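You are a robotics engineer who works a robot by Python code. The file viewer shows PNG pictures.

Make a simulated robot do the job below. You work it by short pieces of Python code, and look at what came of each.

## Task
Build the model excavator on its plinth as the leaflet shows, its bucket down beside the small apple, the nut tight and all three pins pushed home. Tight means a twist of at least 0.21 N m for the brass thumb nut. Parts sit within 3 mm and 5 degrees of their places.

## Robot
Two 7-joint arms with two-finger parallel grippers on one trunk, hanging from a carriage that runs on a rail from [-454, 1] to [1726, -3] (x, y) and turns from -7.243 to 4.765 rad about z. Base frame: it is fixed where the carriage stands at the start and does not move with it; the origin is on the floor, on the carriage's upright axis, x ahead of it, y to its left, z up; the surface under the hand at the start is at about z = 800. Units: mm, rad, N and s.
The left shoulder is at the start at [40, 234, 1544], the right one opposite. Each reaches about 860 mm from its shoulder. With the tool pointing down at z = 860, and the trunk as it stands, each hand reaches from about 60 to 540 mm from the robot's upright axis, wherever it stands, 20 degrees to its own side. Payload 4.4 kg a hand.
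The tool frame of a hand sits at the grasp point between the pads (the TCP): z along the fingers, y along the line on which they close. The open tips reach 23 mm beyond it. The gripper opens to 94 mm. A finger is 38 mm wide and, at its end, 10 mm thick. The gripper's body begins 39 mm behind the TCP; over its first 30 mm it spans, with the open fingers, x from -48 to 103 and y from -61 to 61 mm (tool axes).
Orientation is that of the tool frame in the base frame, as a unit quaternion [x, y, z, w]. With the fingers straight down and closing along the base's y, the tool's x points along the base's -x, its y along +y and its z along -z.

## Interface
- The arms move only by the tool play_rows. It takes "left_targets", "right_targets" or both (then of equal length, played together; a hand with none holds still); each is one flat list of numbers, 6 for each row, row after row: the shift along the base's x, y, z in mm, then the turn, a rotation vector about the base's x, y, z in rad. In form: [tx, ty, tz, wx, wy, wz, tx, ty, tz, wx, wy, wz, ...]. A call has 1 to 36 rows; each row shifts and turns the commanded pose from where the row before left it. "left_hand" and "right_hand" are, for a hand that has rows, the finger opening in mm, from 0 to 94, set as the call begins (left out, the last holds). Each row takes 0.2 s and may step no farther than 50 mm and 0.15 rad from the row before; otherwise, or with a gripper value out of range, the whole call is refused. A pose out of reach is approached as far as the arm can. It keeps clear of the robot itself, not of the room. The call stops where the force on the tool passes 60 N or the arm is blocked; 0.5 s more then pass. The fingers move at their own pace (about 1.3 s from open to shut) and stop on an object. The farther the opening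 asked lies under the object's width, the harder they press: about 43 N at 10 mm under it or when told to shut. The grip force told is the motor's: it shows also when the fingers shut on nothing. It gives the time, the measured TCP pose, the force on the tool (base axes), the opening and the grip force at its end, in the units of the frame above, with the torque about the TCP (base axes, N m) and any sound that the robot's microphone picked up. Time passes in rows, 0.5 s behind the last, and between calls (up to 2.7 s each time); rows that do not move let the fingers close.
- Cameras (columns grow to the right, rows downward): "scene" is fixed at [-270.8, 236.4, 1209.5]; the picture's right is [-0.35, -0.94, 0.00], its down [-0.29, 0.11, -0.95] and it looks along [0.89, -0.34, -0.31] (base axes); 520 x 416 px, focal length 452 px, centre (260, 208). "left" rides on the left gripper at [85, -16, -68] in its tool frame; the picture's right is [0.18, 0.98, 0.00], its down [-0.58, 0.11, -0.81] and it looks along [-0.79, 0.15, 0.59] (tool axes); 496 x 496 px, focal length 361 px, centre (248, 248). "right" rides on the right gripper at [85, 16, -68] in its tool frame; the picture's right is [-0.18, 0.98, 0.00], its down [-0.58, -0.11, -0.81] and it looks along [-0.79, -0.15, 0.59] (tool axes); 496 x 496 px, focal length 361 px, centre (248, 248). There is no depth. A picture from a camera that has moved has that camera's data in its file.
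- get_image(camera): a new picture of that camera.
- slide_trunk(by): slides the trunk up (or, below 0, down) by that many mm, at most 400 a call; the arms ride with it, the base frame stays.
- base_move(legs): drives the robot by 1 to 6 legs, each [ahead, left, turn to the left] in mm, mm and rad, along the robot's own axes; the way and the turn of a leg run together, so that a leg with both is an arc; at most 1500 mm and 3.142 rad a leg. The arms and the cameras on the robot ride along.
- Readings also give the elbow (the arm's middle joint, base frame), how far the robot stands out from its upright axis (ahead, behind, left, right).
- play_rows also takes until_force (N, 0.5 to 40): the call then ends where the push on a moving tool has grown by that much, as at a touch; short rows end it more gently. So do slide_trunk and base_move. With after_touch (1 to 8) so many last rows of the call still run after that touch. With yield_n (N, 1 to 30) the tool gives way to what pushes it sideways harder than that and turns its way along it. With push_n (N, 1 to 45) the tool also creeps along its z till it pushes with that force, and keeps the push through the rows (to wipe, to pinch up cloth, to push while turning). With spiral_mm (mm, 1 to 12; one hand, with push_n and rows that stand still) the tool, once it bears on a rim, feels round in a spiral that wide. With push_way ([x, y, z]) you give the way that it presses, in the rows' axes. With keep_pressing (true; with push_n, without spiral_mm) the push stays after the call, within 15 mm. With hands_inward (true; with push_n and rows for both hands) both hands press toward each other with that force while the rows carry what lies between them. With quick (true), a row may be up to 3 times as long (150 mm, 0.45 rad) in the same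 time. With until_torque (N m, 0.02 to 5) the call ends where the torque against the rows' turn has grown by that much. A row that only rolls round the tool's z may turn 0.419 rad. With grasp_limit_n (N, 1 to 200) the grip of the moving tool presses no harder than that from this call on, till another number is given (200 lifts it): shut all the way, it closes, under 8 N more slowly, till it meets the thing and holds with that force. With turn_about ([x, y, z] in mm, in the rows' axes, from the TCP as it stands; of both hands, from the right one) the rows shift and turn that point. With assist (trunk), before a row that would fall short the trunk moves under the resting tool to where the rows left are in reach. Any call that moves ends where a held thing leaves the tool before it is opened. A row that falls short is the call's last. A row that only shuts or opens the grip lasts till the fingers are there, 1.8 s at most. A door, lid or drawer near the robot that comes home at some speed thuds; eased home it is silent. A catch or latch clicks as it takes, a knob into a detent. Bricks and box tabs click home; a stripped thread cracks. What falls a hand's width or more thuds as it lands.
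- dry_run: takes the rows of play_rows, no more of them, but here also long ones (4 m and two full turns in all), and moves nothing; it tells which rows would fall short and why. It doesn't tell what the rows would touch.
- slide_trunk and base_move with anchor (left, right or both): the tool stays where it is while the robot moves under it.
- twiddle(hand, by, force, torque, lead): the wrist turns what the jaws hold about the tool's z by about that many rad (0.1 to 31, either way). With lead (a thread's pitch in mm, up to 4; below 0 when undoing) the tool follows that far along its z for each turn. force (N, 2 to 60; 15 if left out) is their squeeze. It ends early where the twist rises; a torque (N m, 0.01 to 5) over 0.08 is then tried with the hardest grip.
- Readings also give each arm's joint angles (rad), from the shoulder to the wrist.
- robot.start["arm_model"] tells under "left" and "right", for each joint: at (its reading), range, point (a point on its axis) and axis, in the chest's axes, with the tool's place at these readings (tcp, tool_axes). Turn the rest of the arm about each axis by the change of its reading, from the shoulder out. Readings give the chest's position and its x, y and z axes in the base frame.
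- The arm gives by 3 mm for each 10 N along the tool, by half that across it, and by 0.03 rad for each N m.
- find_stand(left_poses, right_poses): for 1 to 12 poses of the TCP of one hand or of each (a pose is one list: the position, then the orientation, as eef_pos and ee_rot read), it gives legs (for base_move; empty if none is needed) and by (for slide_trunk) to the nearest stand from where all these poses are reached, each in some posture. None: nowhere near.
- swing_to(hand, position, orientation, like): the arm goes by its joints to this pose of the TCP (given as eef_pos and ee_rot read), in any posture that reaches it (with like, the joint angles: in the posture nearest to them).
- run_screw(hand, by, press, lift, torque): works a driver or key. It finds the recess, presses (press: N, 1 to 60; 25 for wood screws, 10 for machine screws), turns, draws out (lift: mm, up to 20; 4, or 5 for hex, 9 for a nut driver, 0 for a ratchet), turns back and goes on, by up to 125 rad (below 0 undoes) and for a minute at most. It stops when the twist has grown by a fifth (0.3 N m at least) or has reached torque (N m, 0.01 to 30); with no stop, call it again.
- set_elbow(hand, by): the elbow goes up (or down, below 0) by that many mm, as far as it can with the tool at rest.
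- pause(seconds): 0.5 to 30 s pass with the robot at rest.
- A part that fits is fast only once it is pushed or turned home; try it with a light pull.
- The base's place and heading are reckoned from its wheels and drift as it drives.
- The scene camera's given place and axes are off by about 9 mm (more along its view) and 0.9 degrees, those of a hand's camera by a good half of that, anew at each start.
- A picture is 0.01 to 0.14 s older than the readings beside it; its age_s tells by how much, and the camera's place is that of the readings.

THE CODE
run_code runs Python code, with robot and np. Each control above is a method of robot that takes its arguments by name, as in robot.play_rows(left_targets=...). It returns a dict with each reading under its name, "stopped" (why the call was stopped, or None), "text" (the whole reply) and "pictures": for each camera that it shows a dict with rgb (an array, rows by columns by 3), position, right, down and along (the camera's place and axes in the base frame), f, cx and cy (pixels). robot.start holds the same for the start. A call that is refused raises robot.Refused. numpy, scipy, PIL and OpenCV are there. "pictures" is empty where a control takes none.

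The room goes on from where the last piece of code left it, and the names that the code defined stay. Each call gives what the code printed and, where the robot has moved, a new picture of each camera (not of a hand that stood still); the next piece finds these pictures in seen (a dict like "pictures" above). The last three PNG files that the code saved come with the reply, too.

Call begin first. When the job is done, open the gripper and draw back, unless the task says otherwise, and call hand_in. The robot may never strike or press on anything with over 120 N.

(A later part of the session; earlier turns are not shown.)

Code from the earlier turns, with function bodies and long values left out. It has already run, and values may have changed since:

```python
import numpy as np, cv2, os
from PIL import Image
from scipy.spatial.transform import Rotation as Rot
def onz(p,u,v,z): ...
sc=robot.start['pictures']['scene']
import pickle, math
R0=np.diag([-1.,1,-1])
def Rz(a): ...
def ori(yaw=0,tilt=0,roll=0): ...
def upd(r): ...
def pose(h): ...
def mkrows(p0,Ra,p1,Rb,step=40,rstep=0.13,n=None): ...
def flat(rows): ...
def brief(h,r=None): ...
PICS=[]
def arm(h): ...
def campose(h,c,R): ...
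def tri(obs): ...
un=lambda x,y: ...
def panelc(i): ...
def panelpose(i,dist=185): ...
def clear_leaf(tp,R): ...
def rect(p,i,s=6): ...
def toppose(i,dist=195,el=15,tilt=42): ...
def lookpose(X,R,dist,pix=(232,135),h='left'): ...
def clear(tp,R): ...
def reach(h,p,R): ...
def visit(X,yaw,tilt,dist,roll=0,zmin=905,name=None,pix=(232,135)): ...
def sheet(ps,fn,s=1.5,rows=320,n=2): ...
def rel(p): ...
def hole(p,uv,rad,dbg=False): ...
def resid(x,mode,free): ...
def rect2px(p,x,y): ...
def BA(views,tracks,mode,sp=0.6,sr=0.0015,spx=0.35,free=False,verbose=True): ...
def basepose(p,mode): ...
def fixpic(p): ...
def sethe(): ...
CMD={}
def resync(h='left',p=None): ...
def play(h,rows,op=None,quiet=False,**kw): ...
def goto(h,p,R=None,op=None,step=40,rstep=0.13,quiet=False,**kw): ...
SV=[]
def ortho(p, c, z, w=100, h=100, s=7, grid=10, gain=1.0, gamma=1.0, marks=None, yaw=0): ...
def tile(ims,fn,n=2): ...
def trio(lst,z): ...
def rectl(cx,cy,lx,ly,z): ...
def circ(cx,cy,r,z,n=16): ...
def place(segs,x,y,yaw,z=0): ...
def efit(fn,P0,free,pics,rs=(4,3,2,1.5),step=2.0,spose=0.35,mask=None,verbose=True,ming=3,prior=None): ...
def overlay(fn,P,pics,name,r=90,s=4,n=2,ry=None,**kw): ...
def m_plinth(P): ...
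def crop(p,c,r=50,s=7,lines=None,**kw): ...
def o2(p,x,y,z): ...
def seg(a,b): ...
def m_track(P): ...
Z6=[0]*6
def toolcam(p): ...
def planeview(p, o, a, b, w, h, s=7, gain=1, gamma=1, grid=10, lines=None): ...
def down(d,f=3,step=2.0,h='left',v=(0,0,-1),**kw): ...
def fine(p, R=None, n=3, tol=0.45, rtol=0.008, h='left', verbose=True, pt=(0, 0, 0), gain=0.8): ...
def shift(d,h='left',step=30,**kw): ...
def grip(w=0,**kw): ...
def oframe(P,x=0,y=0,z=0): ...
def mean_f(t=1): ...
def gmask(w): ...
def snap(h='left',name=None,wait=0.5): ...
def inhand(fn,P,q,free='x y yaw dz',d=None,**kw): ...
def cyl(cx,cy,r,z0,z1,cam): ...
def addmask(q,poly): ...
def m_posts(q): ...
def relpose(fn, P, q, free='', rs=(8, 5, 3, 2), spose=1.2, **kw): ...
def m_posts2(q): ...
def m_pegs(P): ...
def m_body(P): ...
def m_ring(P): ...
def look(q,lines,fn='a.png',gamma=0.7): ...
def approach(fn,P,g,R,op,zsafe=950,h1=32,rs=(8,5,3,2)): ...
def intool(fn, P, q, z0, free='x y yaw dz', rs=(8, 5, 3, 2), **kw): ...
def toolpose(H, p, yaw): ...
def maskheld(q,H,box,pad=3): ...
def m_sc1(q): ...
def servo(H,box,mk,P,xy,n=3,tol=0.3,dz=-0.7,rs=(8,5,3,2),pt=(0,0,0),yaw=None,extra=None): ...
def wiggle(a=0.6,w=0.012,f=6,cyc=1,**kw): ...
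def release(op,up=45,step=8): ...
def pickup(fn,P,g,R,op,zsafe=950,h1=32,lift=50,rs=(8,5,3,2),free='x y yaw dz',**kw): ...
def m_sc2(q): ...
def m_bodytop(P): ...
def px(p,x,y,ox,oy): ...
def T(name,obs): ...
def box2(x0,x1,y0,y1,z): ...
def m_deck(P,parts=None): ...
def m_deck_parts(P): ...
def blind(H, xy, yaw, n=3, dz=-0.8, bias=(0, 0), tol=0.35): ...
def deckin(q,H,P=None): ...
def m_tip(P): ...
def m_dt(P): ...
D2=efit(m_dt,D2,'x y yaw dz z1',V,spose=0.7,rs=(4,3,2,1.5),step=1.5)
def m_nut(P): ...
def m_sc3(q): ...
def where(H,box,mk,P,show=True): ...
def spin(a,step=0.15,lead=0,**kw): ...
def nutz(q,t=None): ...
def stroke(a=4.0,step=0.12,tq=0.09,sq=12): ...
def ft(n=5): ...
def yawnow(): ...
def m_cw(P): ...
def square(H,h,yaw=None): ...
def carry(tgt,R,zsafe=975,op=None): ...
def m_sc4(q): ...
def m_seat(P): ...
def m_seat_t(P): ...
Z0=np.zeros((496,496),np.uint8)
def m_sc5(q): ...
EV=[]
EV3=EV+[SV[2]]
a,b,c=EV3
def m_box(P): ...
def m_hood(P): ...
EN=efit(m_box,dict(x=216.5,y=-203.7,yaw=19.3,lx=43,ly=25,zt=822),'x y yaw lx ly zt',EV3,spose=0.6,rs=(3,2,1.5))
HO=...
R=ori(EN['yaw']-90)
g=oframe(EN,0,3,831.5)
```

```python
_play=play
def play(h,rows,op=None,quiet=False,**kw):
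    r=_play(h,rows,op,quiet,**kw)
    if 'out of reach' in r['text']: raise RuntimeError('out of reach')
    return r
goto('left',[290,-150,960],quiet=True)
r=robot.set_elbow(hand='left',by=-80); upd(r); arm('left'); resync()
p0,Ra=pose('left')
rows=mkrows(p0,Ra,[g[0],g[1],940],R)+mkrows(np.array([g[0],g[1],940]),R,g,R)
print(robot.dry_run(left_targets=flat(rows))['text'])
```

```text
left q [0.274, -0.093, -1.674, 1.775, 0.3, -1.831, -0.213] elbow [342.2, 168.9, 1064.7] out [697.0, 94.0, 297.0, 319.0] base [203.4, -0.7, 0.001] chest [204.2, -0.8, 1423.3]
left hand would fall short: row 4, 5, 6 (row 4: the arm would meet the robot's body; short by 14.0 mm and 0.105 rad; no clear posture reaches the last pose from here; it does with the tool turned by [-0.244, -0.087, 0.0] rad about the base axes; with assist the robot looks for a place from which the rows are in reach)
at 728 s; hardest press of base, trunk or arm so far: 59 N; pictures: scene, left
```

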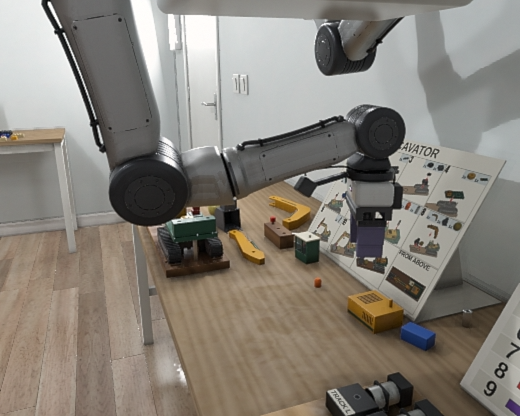

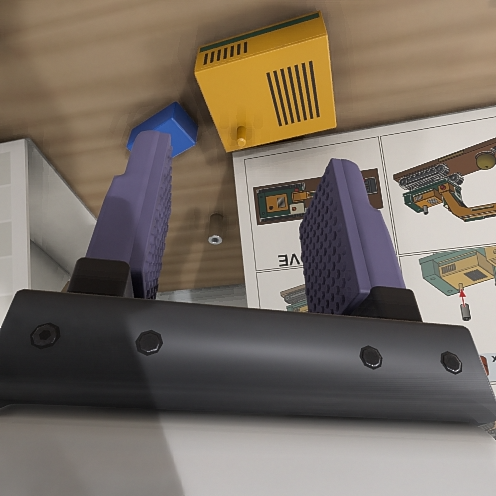

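```python
def base(dx,turn=0,**kw):
    r=robot.base_move(legs=[[float(dx),0,float(turn)]],**kw); upd(r); resync('left'); brief('left',r); arm('left')
    odd=[l for l in r['text'].split('\n') if not any(l.startswith(k) for k in('time','left_','right_','trunk travel','robot x','stands out','chest ','stops so far','left joints allow'))]
    print(odd); return r
def trunk(dz,**kw):
    r=robot.slide_trunk(by=float(dz),**kw); upd(r); resync('left'); brief('left',r); arm('left'); return r
def drypath(wps):
    p0,Ra=CMD['left']; rows=[]
    for p_,R_ in wps:
        n=max(1,int(math.ceil(max(np.linalg.norm(np.array(p_)-p0)/60,np.linalg.norm(Rot.from_matrix(R_@Ra.T).as_rotvec())/0.3))))
        rows+=mkrows(p0,Ra,p_,R_,n=n); p0,Ra=np.array(p_,float),R_
    t=robot.dry_run(left_targets=flat(rows))['text']; print(len(rows),'rows:',t); return 'every row' in t
goto('left',[470,-60,960],ori(-70),quiet=True)
base(-190)
drypath([([g[0],g[1],940],R),(g,R)])
```

```text
left p [280.4 -58.5 959.6] yaw -70.3 z [ 0.002 -0.004 -1.   ] F [0.3, 0.0, 0.0] T [-0.01, 0.02, -0.02] w 51.7 gf 0.0 | stop: None 
left q [0.312, 0.117, -1.222, 1.829, 0.344, -1.812, 0.061] elbow [179.7, 249.1, 1071.9] out [697.0, 94.0, 317.0, 319.0] base [16.3, -2.5, 0.008] chest [13.8, 0.4, 1424.1]
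['hardest press of base, trunk or arm so far: 59 N']
5 rows: left hand would fall short: row 5 (row 5: the arm would meet the robot's body; short by 27.0 mm and 0.0 rad; the last pose is in reach with the trunk moved by -50.0 mm; with assist the robot looks for a place from which the rows are in reach)
at 732 s; hardest press of base, trunk or arm so far: 59 N; pictures: scene, right, left
```

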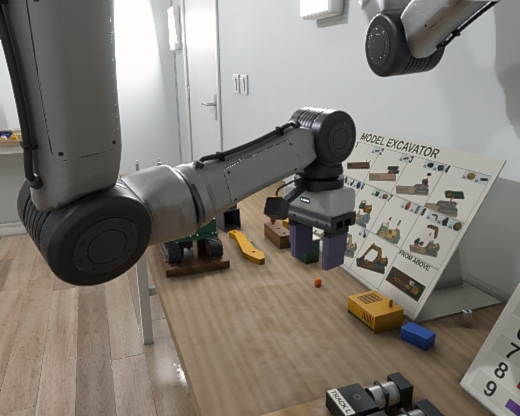

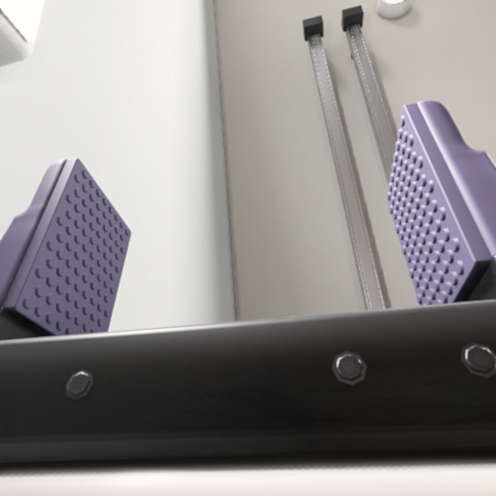

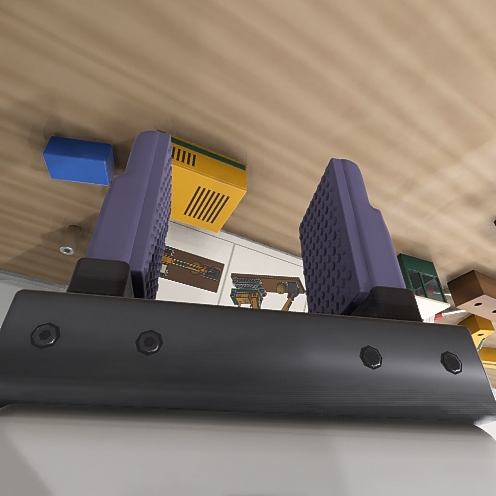

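```python
trunk(-70); arm('right')
if drypath([([280,-60,920],R),([g[0],g[1],920],R),(g,R)]):
    q,t=approach(m_box,EN,g,R,51,zsafe=915,h1=32,rs=(14,8,5,3,2)); arm('left')
```

```text
left p [280.  -60.  889.7] yaw -70.3 z [ 0.002 -0.004 -1.   ] F [-0.6, -0.2, 0.8] T [-0.04, -0.01, -0.01] w 51.7 gf 0.1 | stop: None 
left q [0.314, 0.115, -1.222, 1.829, 0.344, -1.813, 0.061] elbow [178.0, 246.2, 1000.0] out [697.0, 94.0, 317.0, 319.0] base [16.7, 1.7, -0.0] chest [14.8, -1.4, 1354.8]
right q [0.997, 0.087, -0.061, 1.803, 0.051, -0.993, 0.113] elbow [384.4, -266.0, 1176.7] out [697.0, 94.0, 317.0, 319.0] base [16.7, 1.7, -0.0] chest [14.8, -1.4, 1354.8]
6 rows: every row is in reach
 | n [66] of 66 rms 0.30 off [[-0.9, -0.4, -0.8]]
hover [ 215.258 -199.063  861.706] [ 216.184 -198.676  862.547] [ 215.56 -200.6   831.5 ]
left q [0.616, -0.216, -1.74, 1.445, 0.641, -1.545, 0.541] elbow [256.5, 124.5, 1056.9] out [697.0, 94.0, 303.0, 319.0] base [16.7, 1.7, -0.0] chest [14.6, -1.3, 1354.6]
at 738 s; hardest press of base, trunk or arm so far: 59 N; pictures: scene, right, left, a.png
```

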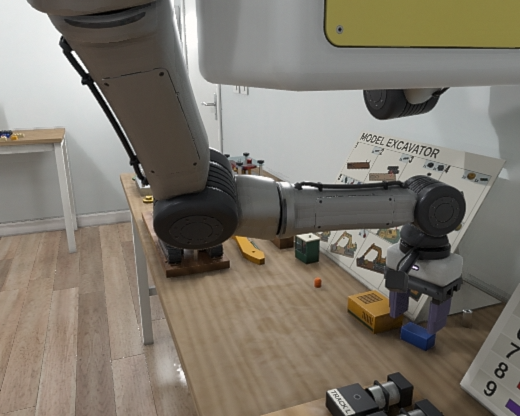

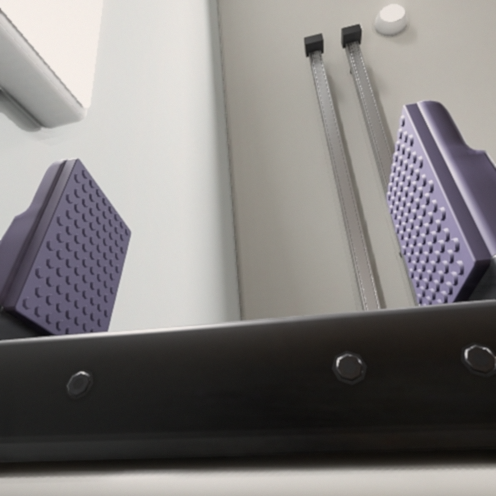

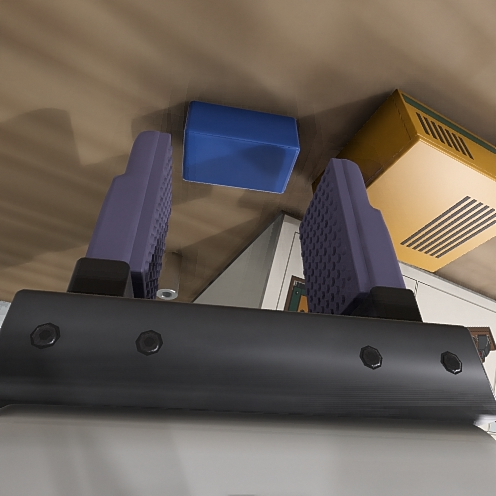

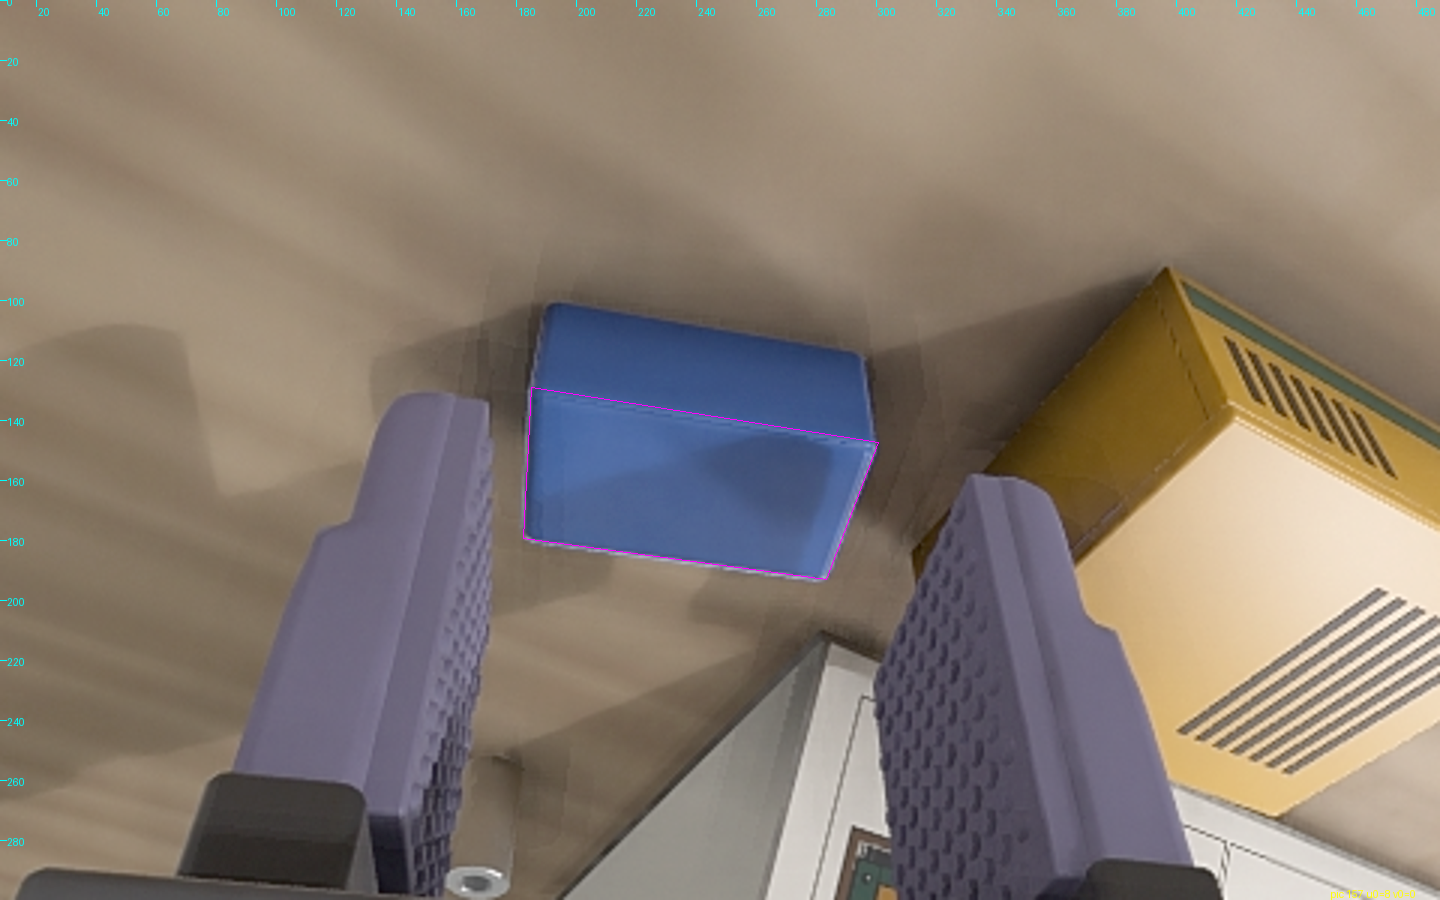

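```python
def finish_pick(fn,P,g,t,h1=32,lift=50,rs=(8,5,3,2),free='x y yaw dz',**kw):
    e=g-t; e[2]=0
    assert np.linalg.norm(e)<6,e
    shift(e,quiet=True)
    r=shift([0,0,-(h1-5)],step=6,until_force=4,quiet=True)
    if r['stopped']: return None,None
    q=snap(); t,Q=relpose(fn,P,q,rs=rs); print('low',q['TP'],t,g)
    e=g-t; e[2]=g[2]-q['TP'][2]
    assert np.linalg.norm(e[:2])<4,e
    r=shift(e,step=1.5,until_force=4,quiet=True)
    if r['stopped']: return None,None
    grip(0,**kw); q1=snap(); print('grasp',q1['TP'])
    shift([0,0,lift],step=15,quiet=True); mean_f(); q=snap()
    return intool(fn,P,q,np.array([g[0],g[1],q1['TP'][2]]),free,rs)
g=oframe(EN,0,4,831.5)
HEn,Q=finish_pick(m_box,EN,g,t)
```

```text
| n [54] of 66 rms 0.28 off [[-1.9, -1.0, -0.9]]
low [ 212.567 -200.251  836.009] [ 214.437 -199.232  836.942] [ 215.217 -199.66   831.5  ]
left p [ 216.1 -200.7  830.2] yaw -69.6 z [ 0.  0. -1.] F [-0.3, 0.4, 1.0] T [0.0, 0.01, -0.02] w 44.0 gf 42.8 | stop: None 
grasp [ 215.586 -201.008  830.397]
meanF [-0.04, -0.01, -0.4] T [0.04, -0.01, -0.01] w 44.0 gf 42.5
Traceback (most recent call last):
  File "code95", line 17, in <module>
    HEn,Q=finish_pick(m_box,EN,g,t)
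          ~~~~~~~~~~~^^^^^^^^^^^^^^
  File "code95", line 15, in finish_pick
    return intool(fn,P,q,np.array([g[0],g[1],q1['TP'][2]]),free,rs)
  File "code45", line 14, in intool
    Q=efit(fn,Q,free,[q],spose=0,rs=rs,**kw)
  File "code25", line 53, in efit
    s=least_squares(f,x,method='lm'); x=s.x
ValueError: Method 'lm' doesn't work when the number of residuals is less than the number of variables.
at 746 s; hardest press of base, trunk or arm so far: 59 N; pictures: scene, left
```

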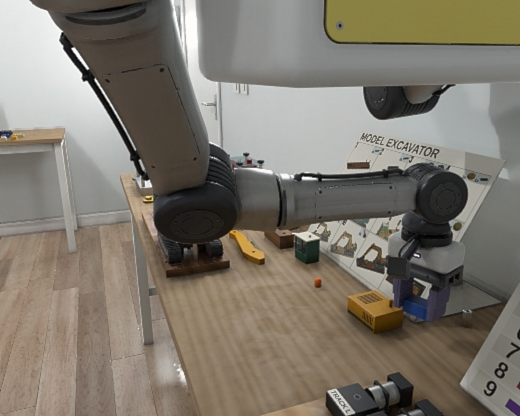

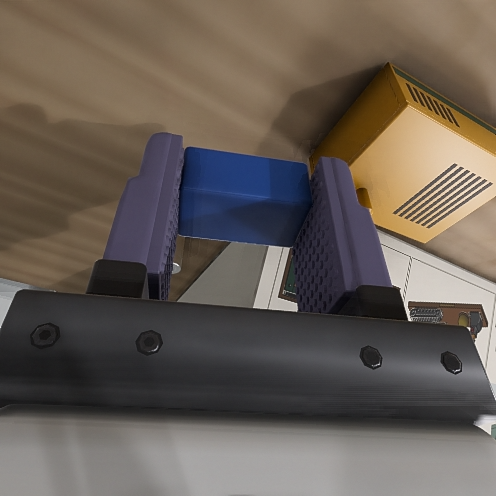

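```python
def boxintool(q,x0,z,h,w,hl,free='x h w',far=True):
    tc=toolcam(q)
    def m(P):
        x,z_,h_,w_=P['x'],P['z'],P['h'],P['w']/2
        return seg((x+w_,-hl,z_),(x+w_,hl,z_))+seg((x+w_,-hl,z_-h_),(x+w_,hl,z_-h_))+(seg((x-w_,-hl,z_-h_),(x-w_,hl,z_-h_)) if far else [])
    P=efit(m,dict(x=x0,z=z,h=h,w=w),free,[tc],spose=0,rs=(8,5,3,2),step=1,mask=Z0)
    Image.fromarray(crop(tc,(245,190),110,5,lines=m(P),gamma=0.6)).save('a.png'); return P
q=PICS[-1]
P=boxintool(q,-4,30.2,22.3,24.8,16,'x h')
P2=boxintool(q,-4,30.2,22.3,24.8,16,'x h w')
```

```text
x=-4.39(0.03) h=19.98(0.05) | n [90] of 90 rms 0.30 off [[0.0, 0.0, 0.0]]
x=-4.21(0.06) h=20.21(0.07) w=24.44(0.09) | n [90] of 90 rms 0.26 off [[-0.0, 0.0, -0.0]]
at 746 s; hardest press of base, trunk or arm so far: 59 N; pictures: a.png
```

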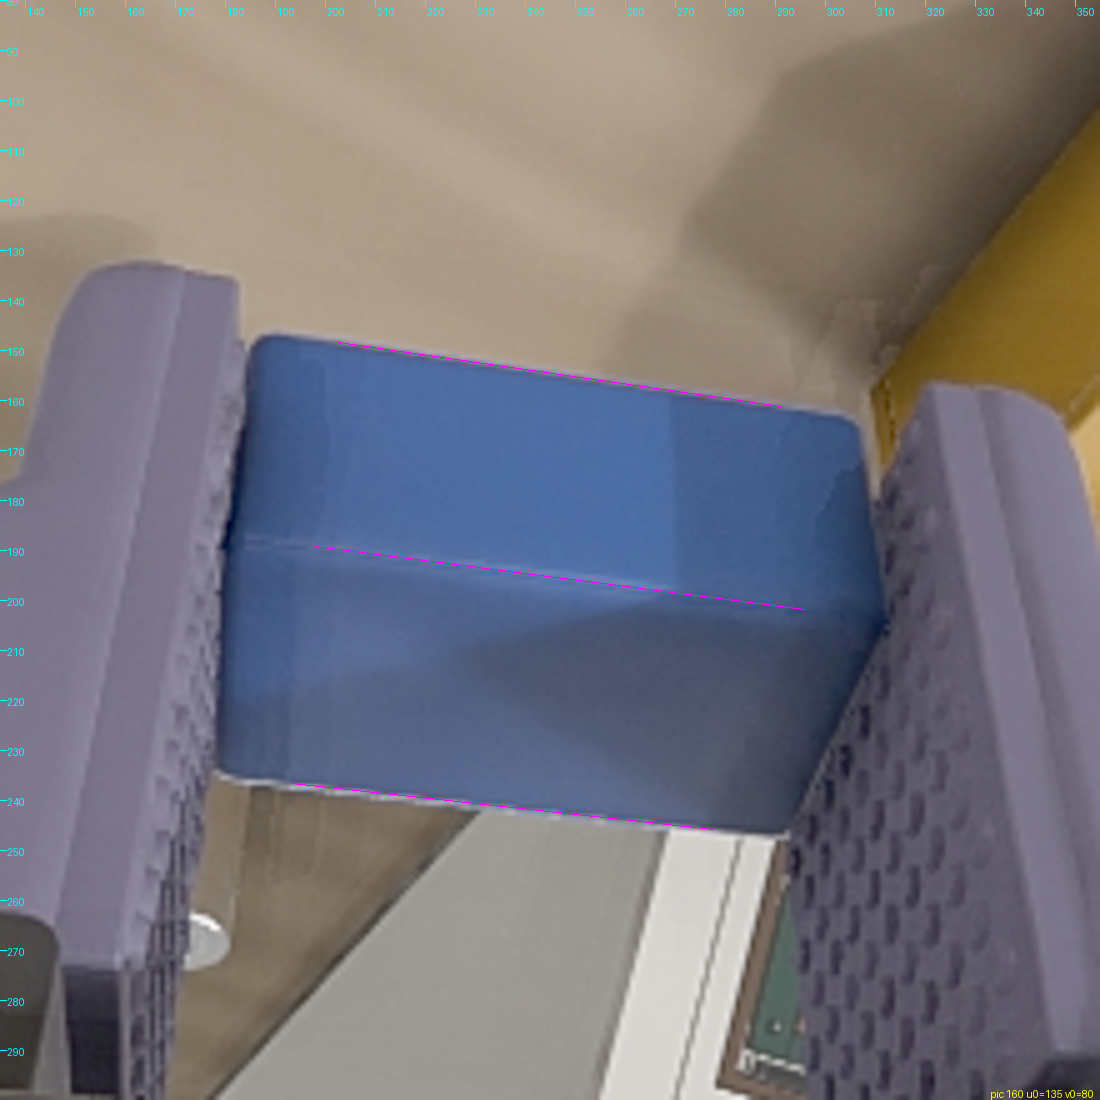

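```python
HEn=(np.array([-4.0,0,30.2]),R0.T@Rz(90))
goto('left',[215,-190,905],step=20,quiet=True)
goto('left',[300,-20,905],ori(-90),quiet=True)
trunk(70); base(190)
dest=oframe(D2,(D2['fx0']+D2['fx1'])/2,0,892)
tgt,R=toolpose(HEn,dest,D2['yaw']-90); print(tgt,np.degrees(np.arctan2(-R[0,1],R[1,1])))
goto('left',[560,20,980],ori(-140),quiet=True)
carry(tgt+[0,0,28],R,980); arm('left')
EB=((-22.5,22.5),(-13,13),(0,22))
q,o=servo(HEn,EB,m_sc5,D2,dest,yaw=D2['yaw']-90,dz=-1,n=1,rs=(12,8,5,3,2))
```

```text
left p [297.5 -21.  974. ] yaw -89.8 z [-0.     0.003 -1.   ] F [0.6, 0.0, -0.4] T [0.01, 0.0, 0.0] w 44.0 gf 43.0 | stop: None 
left q [0.857, 0.26, -1.742, 1.915, 0.799, -1.508, 0.171] elbow [326.4, 301.6, 1177.5] out [696.0, 94.0, 362.0, 319.0] base [16.6, 1.7, -0.0] chest [13.7, -0.2, 1425.0]
left p [485.1 -20.  973.9] yaw -89.5 z [-0.     0.003 -1.   ] F [0.4, -0.2, -0.2] T [0.01, 0.05, 0.03] w 44.0 gf 42.7 | stop: None 
left q [0.857, 0.26, -1.74, 1.915, 0.801, -1.51, 0.171] elbow [516.3, 303.0, 1178.6] out [696.0, 94.0, 362.0, 319.0] base [202.4, -3.4, 0.006] chest [200.7, 0.4, 1424.6]
['hardest press of base, trunk or arm so far: 59 N']
[647.804  55.124 922.2  ] 179.70000000000002
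left q [1.182, 0.323, -1.96, 1.555, 1.164, -1.086, -1.747] elbow [569.0, 328.5, 1277.3] out [696.0, 94.0, 403.0, 319.0] base [204.3, 2.5, 0.006] chest [200.7, -0.6, 1424.1]
servo 0 obj [643.25  56.31 919.31] err [ 0.55 -1.17] yawerr 0.03 tilt [-2.  2.] off [-0.5  0.5  0.1] F [0.04, 0.25, -0.5]
servo 1 obj [642.87  55.42 919.15] err [ 0.94 -0.27] yawerr 0.00 tilt [-2.  1.] off [-0.6  0.1 -0.2] F [-0.13, -0.07, -0.61]
at 759 s; hardest press of base, trunk or arm so far: 59 N; pictures: scene, right, left, a.png
```

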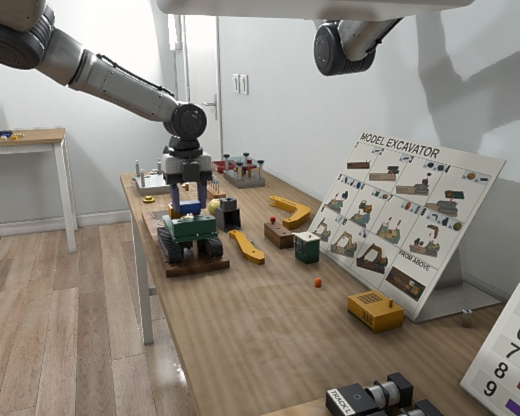

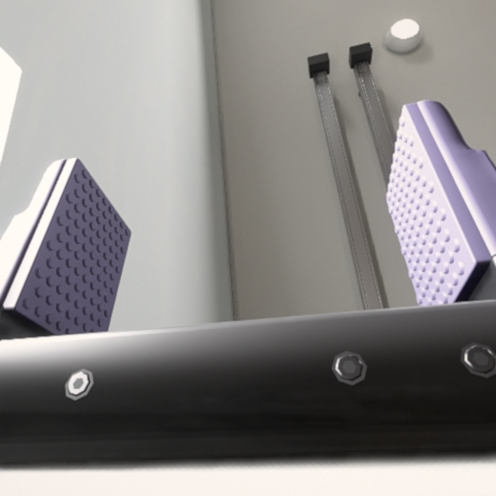

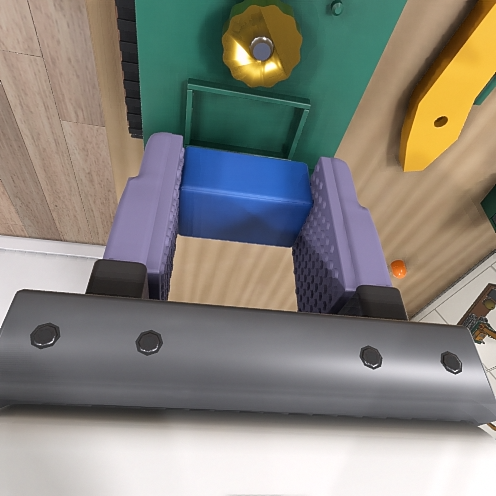

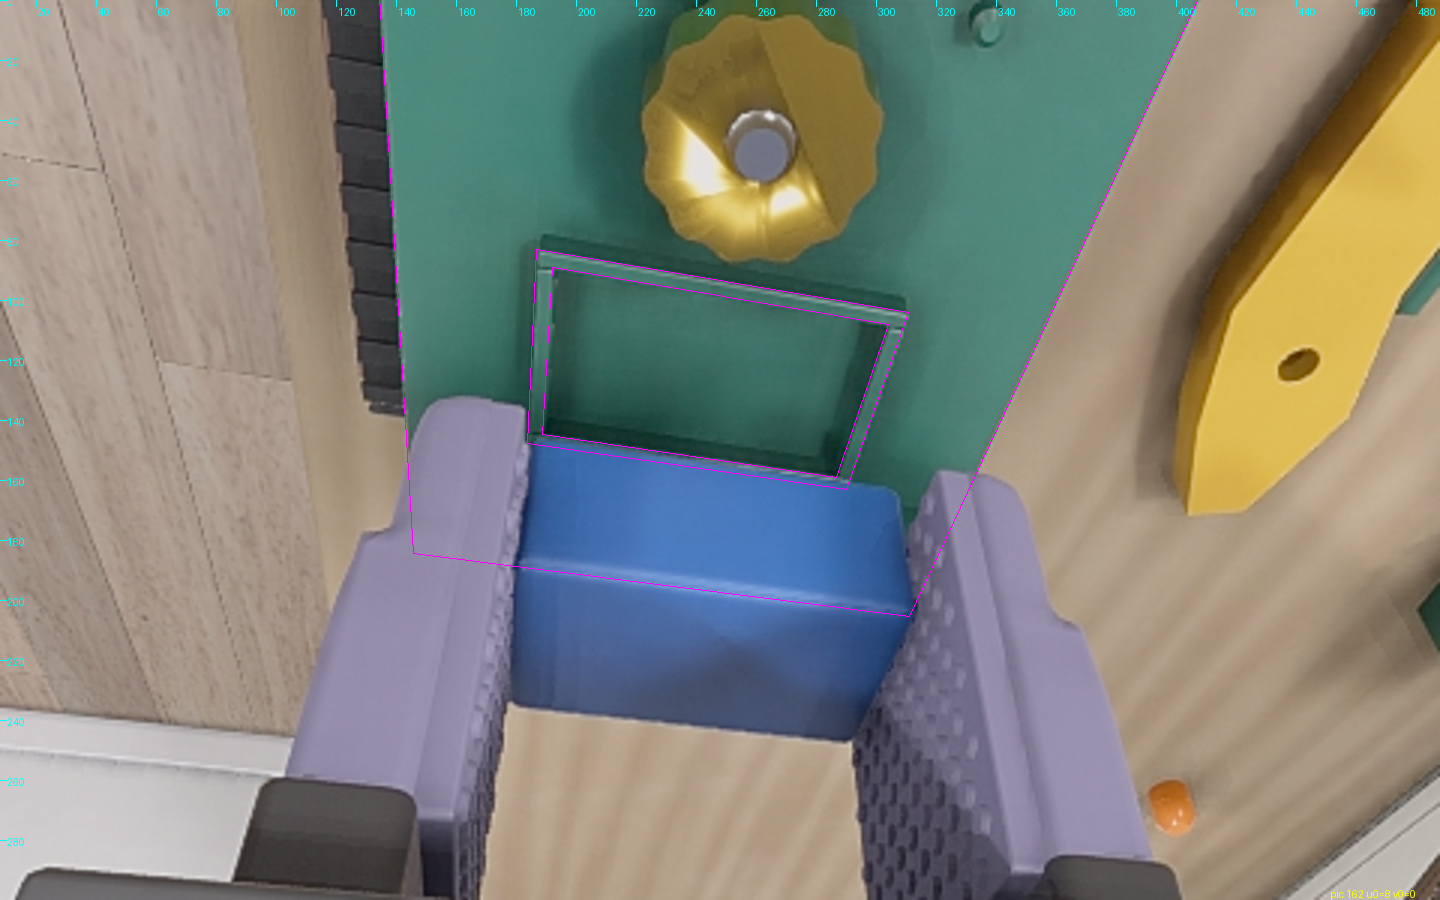

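```python
shift([0.6,-0.2,0],quiet=True)
r=down(27,3,step=2)
q,o=servo(HEn,EB,m_sc5,D2,dest,yaw=D2['yaw']-90,dz=-0.8,n=3)
r=down(12,3,step=0.6)
q,o=where(HEn,EB,m_sc5,D2)
```

```text
left p [648.8  54.4 922.9] yaw 179.7 z [-0.004  0.002 -1.   ] F [0.2, -0.5, -0.8] T [0.0, -0.01, 0.04] w 44.0 gf 42.8 | stop: None 
servo 0 obj [644.82  55.29 893.09] err [-1.01 -0.15] yawerr 0.05 tilt [-2.  1.] off [-1.  -0.4 -0.6] F [0.24, 0.12, -0.53]
servo 1 obj [643.4   54.64 891.68] err [0.4  0.51] yawerr -0.02 tilt [-2.  2.] off [-1.  -0.2 -0.9] F [-0.29, -0.51, -0.74]
servo 2 obj [643.7   55.56 891.49] err [ 0.1  -0.42] yawerr 0.01 tilt [-2.  2.] off [-0.4 -0.1 -0.3] F [0.44, 0.03, -0.4]
servo 3 obj [643.61  55.59 890.31] err [ 0.2  -0.45] yawerr 0.02 tilt [-3.  1.] off [-1.5  0.1 -0.7] F [-0.06, 0.07, -0.51]
left p [645.8  55.4 917.6] yaw 179.7 z [-0.002  0.002 -1.   ] F [0.1, 0.4, 0.8] T [0.03, -0.05, -0.02] w 44.0 gf 43.1 | stop: stopped in row 8 (left hand): the force on the tool changed by as much as was asked; the commanded pose now lies on the row's line, as far along as the tool got 
   !! ["stopped in row 8 (left hand): the force on the tool changed by as much as was asked; the commanded pose now lies on the row's line, as far along as the tool got"]
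obj [642.85  55.16 887.58] tool [645.8  55.2 916.6] tilt [-2.  2.] F [0.07, -0.22, -0.12] T [0.0, -0.01, 0.01]
at 768 s; hardest press of base, trunk or arm so far: 59 N; pictures: scene, left, a.png
```

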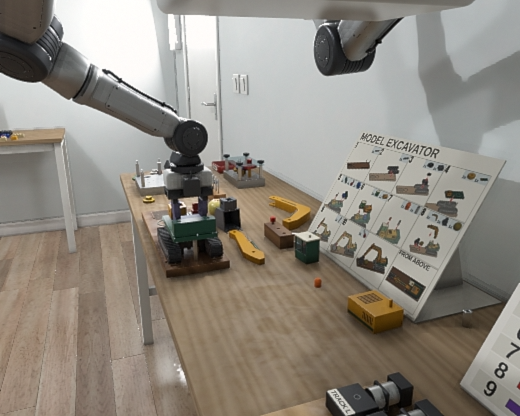

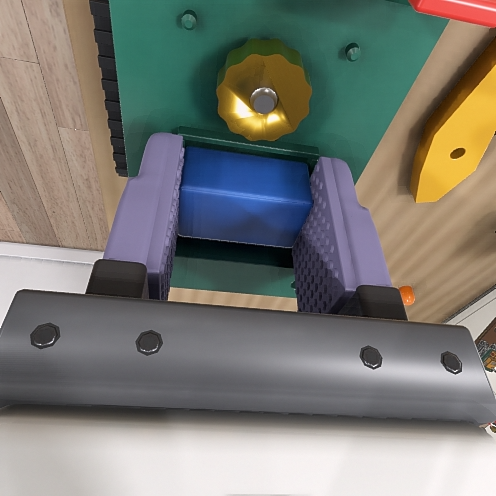

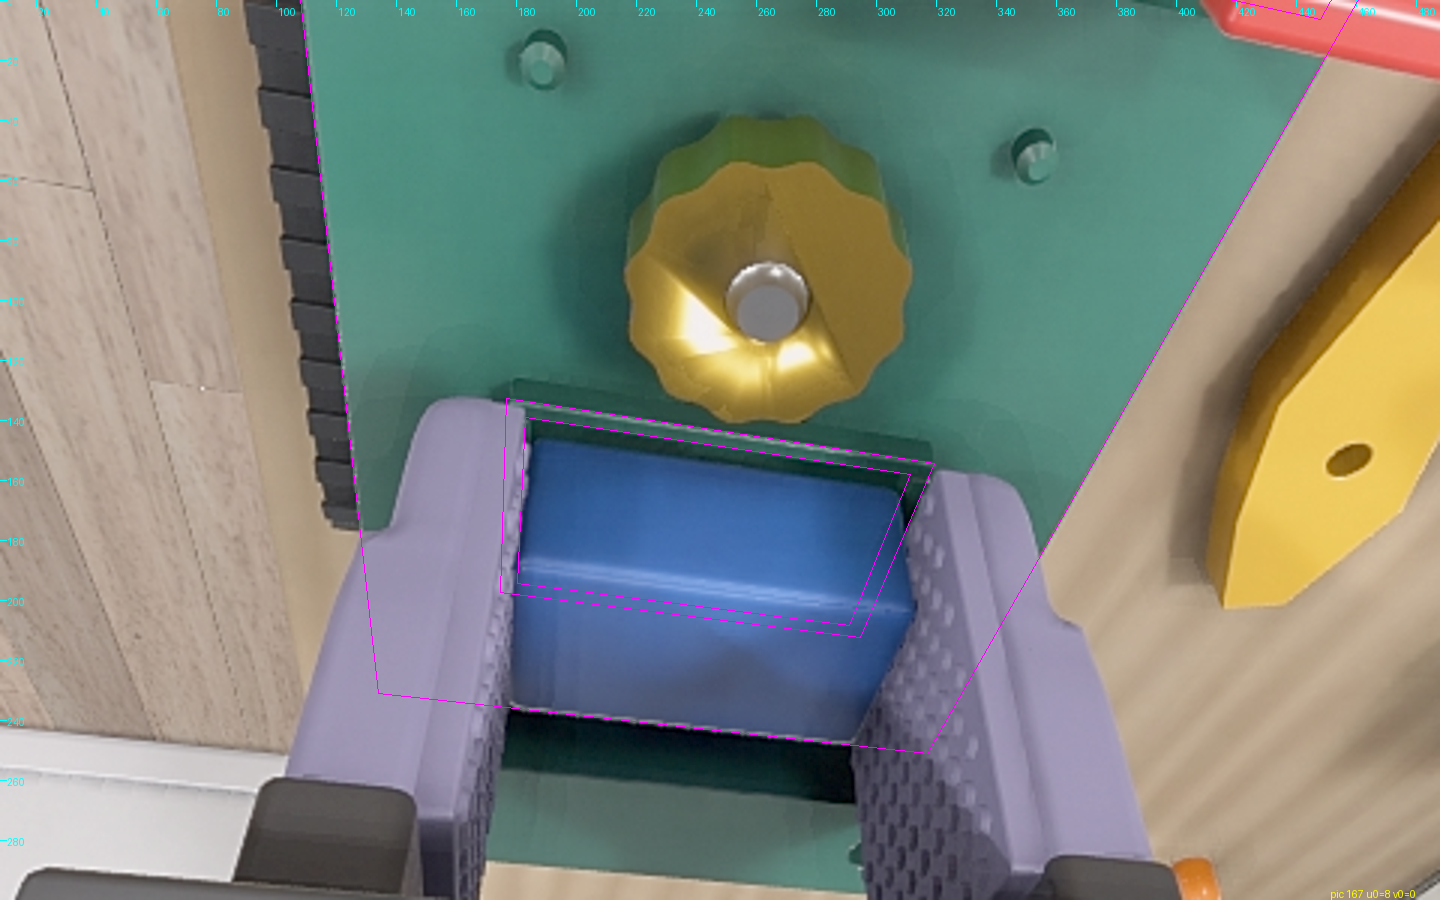

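```python
shift([0,0,0.8],quiet=True); shift([1.4,0,0],quiet=True)
q,o=where(HEn,EB,m_sc5,D2)
r=down(9,3,step=0.5)
q,o=where(HEn,EB,m_sc5,D2)
```

```text
obj [645.47  55.65 889.6 ] tool [647.8  55.8 919. ] tilt [-2.  1.] F [0.12, 0.04, -0.19] T [-0.01, 0.02, 0.02]
left p [650.1  56.4 917.1] yaw 179.7 z [-0.002  0.    -1.   ] F [-0.2, -0.5, -0.2] T [-0.01, 0.01, 0.02] w 44.0 gf 43.2 | stop: stopped in row 4 (left hand): the force on the tool changed by as much as was asked; the commanded pose now lies on the row's line, as far along as the tool got 
   !! ["stopped in row 4 (left hand): the force on the tool changed by as much as was asked; the commanded pose now lies on the row's line, as far along as the tool got"]
obj [645.64  55.73 887.69] tool [649.7  56.5 917.1] tilt [-2. -0.] F [-0.03, -0.56, 0.27] T [-0.04, -0.01, -0.02]
at 773 s; hardest press of base, trunk or arm so far: 59 N; pictures: scene, a.png
```

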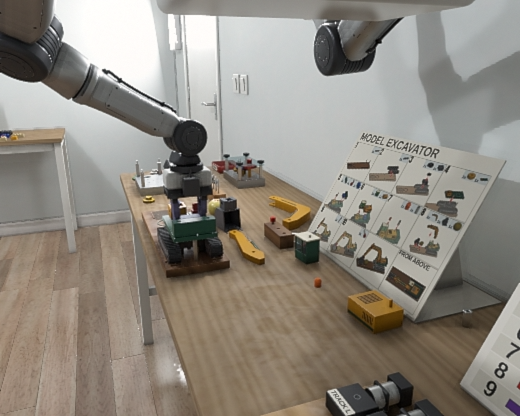

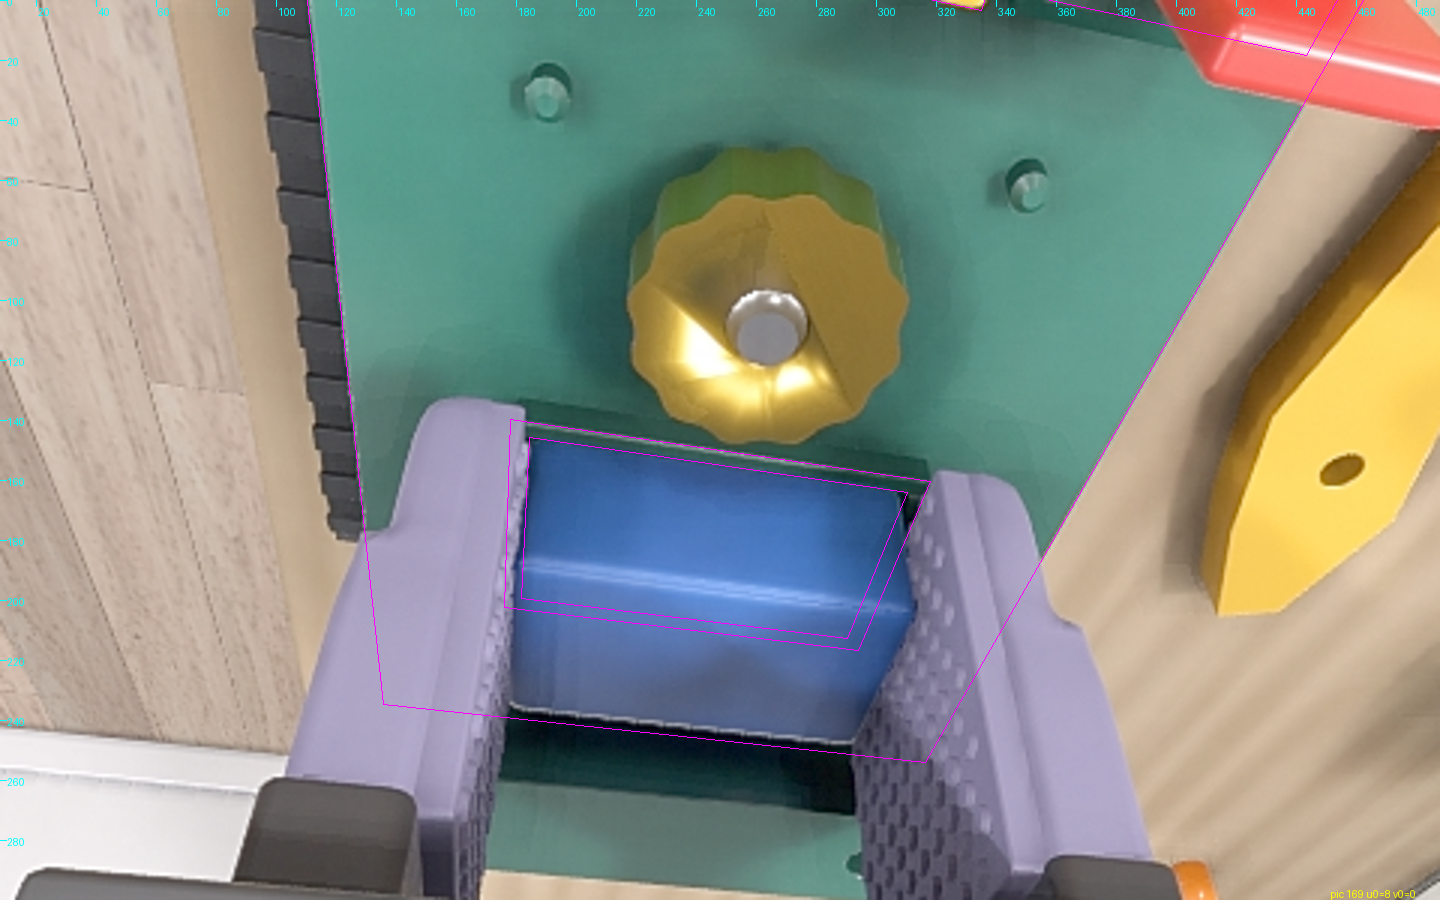

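```python
r=play('left',[[-0.2,-0.06,0,0,0,0],Z6]*8+[Z6]*6,push_n=2.5)
q,o=where(HEn,EB,m_sc5,D2)
```

```text
left p [647.5  55.6 917.7] yaw 179.7 z [-0.002  0.    -1.   ] F [0.0, 0.6, -0.6] T [-0.02, -0.01, -0.02] w 44.0 gf 42.6 | stop: None 
obj [644.32  54.85 887.67] tool [647.6  55.5 917.2] tilt [-2.  0.] F [-0.05, -0.18, 0.47] T [-0.04, -0.03, 0.01]
at 778 s; hardest press of base, trunk or arm so far: 59 N; pictures: scene, a.png
```

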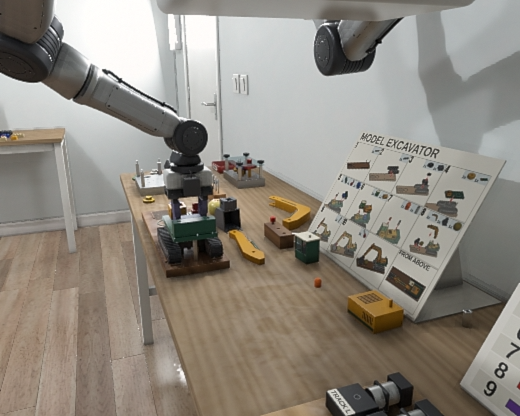

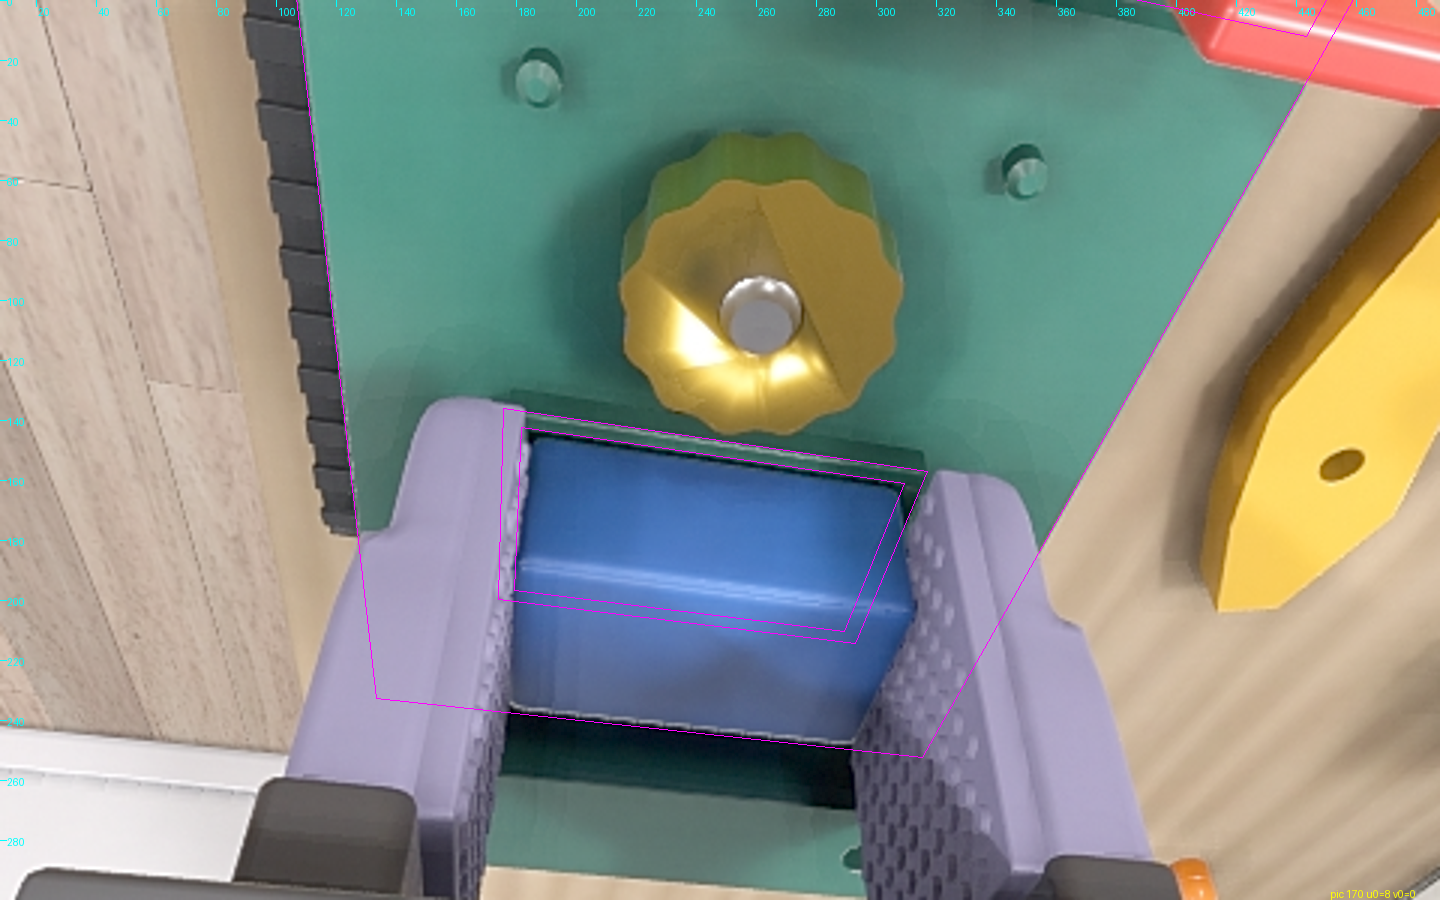

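```python
r=play('left',[Z6]*10,push_n=6,spiral_mm=1.5)
q,o=where(HEn,EB,m_sc5,D2)
```

```text
left p [645.7  54.8 912.3] yaw 179.7 z [ 0. -0. -1.] F [0.5, -0.4, -0.8] T [-0.01, -0.02, 0.0] w 44.0 gf 42.8 | stop: stopped in row 10 (left hand): it sank and bears again, or is held from two sides; the commanded pose is now the measured one 
   !! ['the left tool went since the first touch: [-1.7, -0.3, -4.9]', 'stopped in row 10 (left hand): it sank and bears again, or is held from two sides; the commanded pose is now the measured one']
obj [637.65  54.55 882.86] tool [645.5  54.7 912. ] tilt [-1.  2.] F [-0.34, -0.22, 0.5] T [-0.05, 0.02, 0.04]
at 782 s; hardest press of base, trunk or arm so far: 59 N; pictures: scene, left, a.png
```

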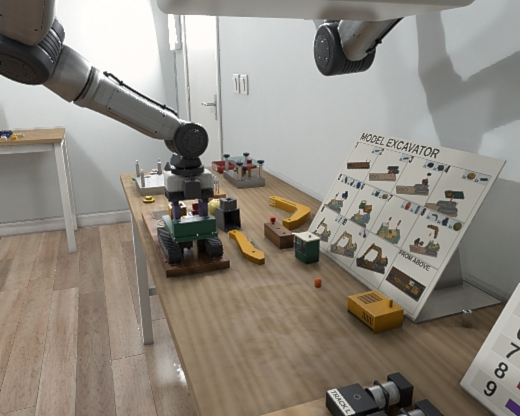

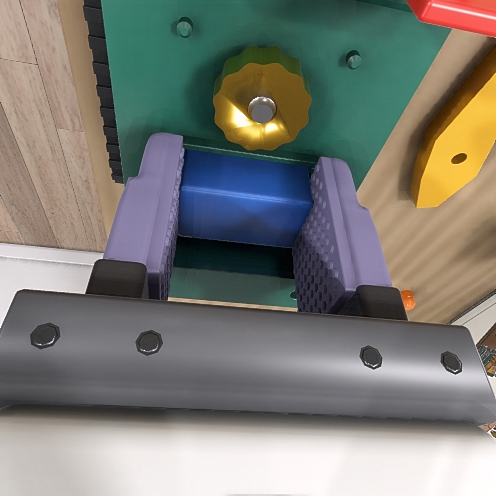

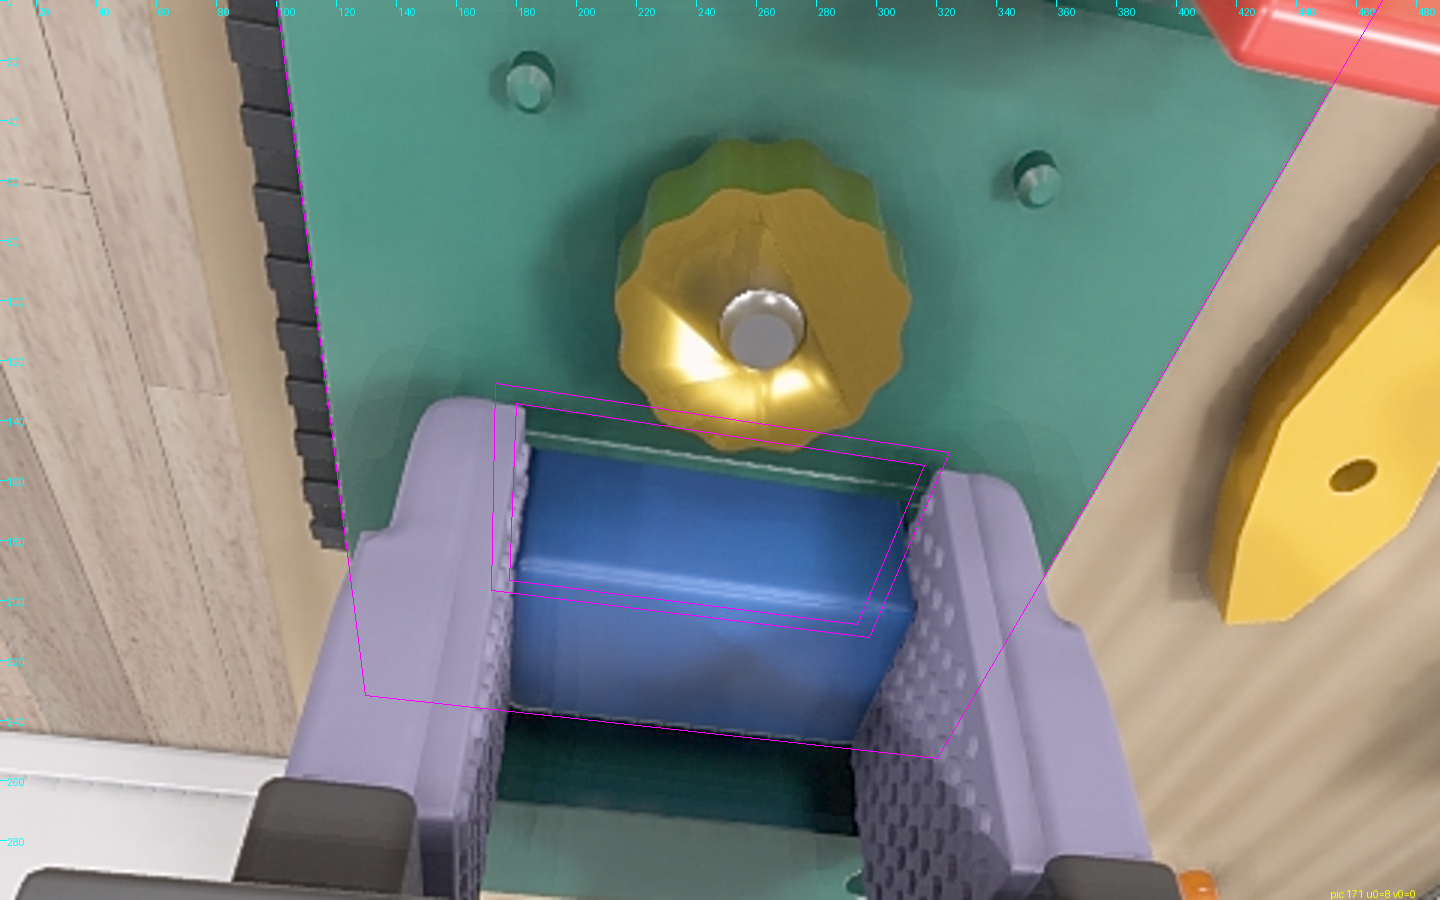

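```python
release(52,60,step=6)
goto('left',[640,40,990],ori(-110),op=94,quiet=True)
v=visit((672,50,890),-90,-20,200,zmin=935)
Image.fromarray(crop(v,(235,140),235,3,ry=140,gamma=0.8,tick=0)).save('b.png'); TOP1=v
CBV=[]
for X,yaw,tilt,dist in [((560,-185,835),-90,5,220),((560,-185,835),-40,0,230),((560,-185,835),-140,0,230)]:
    p=visit(X,yaw,tilt,dist,zmin=905)
    if p: CBV.append(p)
CBV.append(SV[4])
tile([crop(v,(560,-185,830),75,5,gamma=0.7) for v in CBV],'a.png',2)
```

```text
pic 172 (672, 50, 890) -90 -20 {'leaf': 282, 'wall': 375, 'z': 955} q [1.117, 0.183, -1.777, 1.403, 1.07, -1.574, -0.229]
pic 173 (560, -185, 835) -90 5 {'leaf': 112, 'wall': 273, 'z': 912} q [0.883, -0.045, -1.723, 1.365, 0.913, -1.265, -0.04]
pic 174 (560, -185, 835) -40 0 {'leaf': 71, 'wall': 219, 'z': 925} q [0.761, -0.108, -1.604, 1.398, 0.768, -1.504, 0.843]
pic 175 (560, -185, 835) -140 0 {'leaf': 71, 'wall': 218, 'z': 925} q [1.023, -0.168, -1.833, 1.199, 1.101, -1.251, -0.932]
at 798 s; hardest press of base, trunk or arm so far: 59 N; pictures: scene, left, b.png, a.png
```

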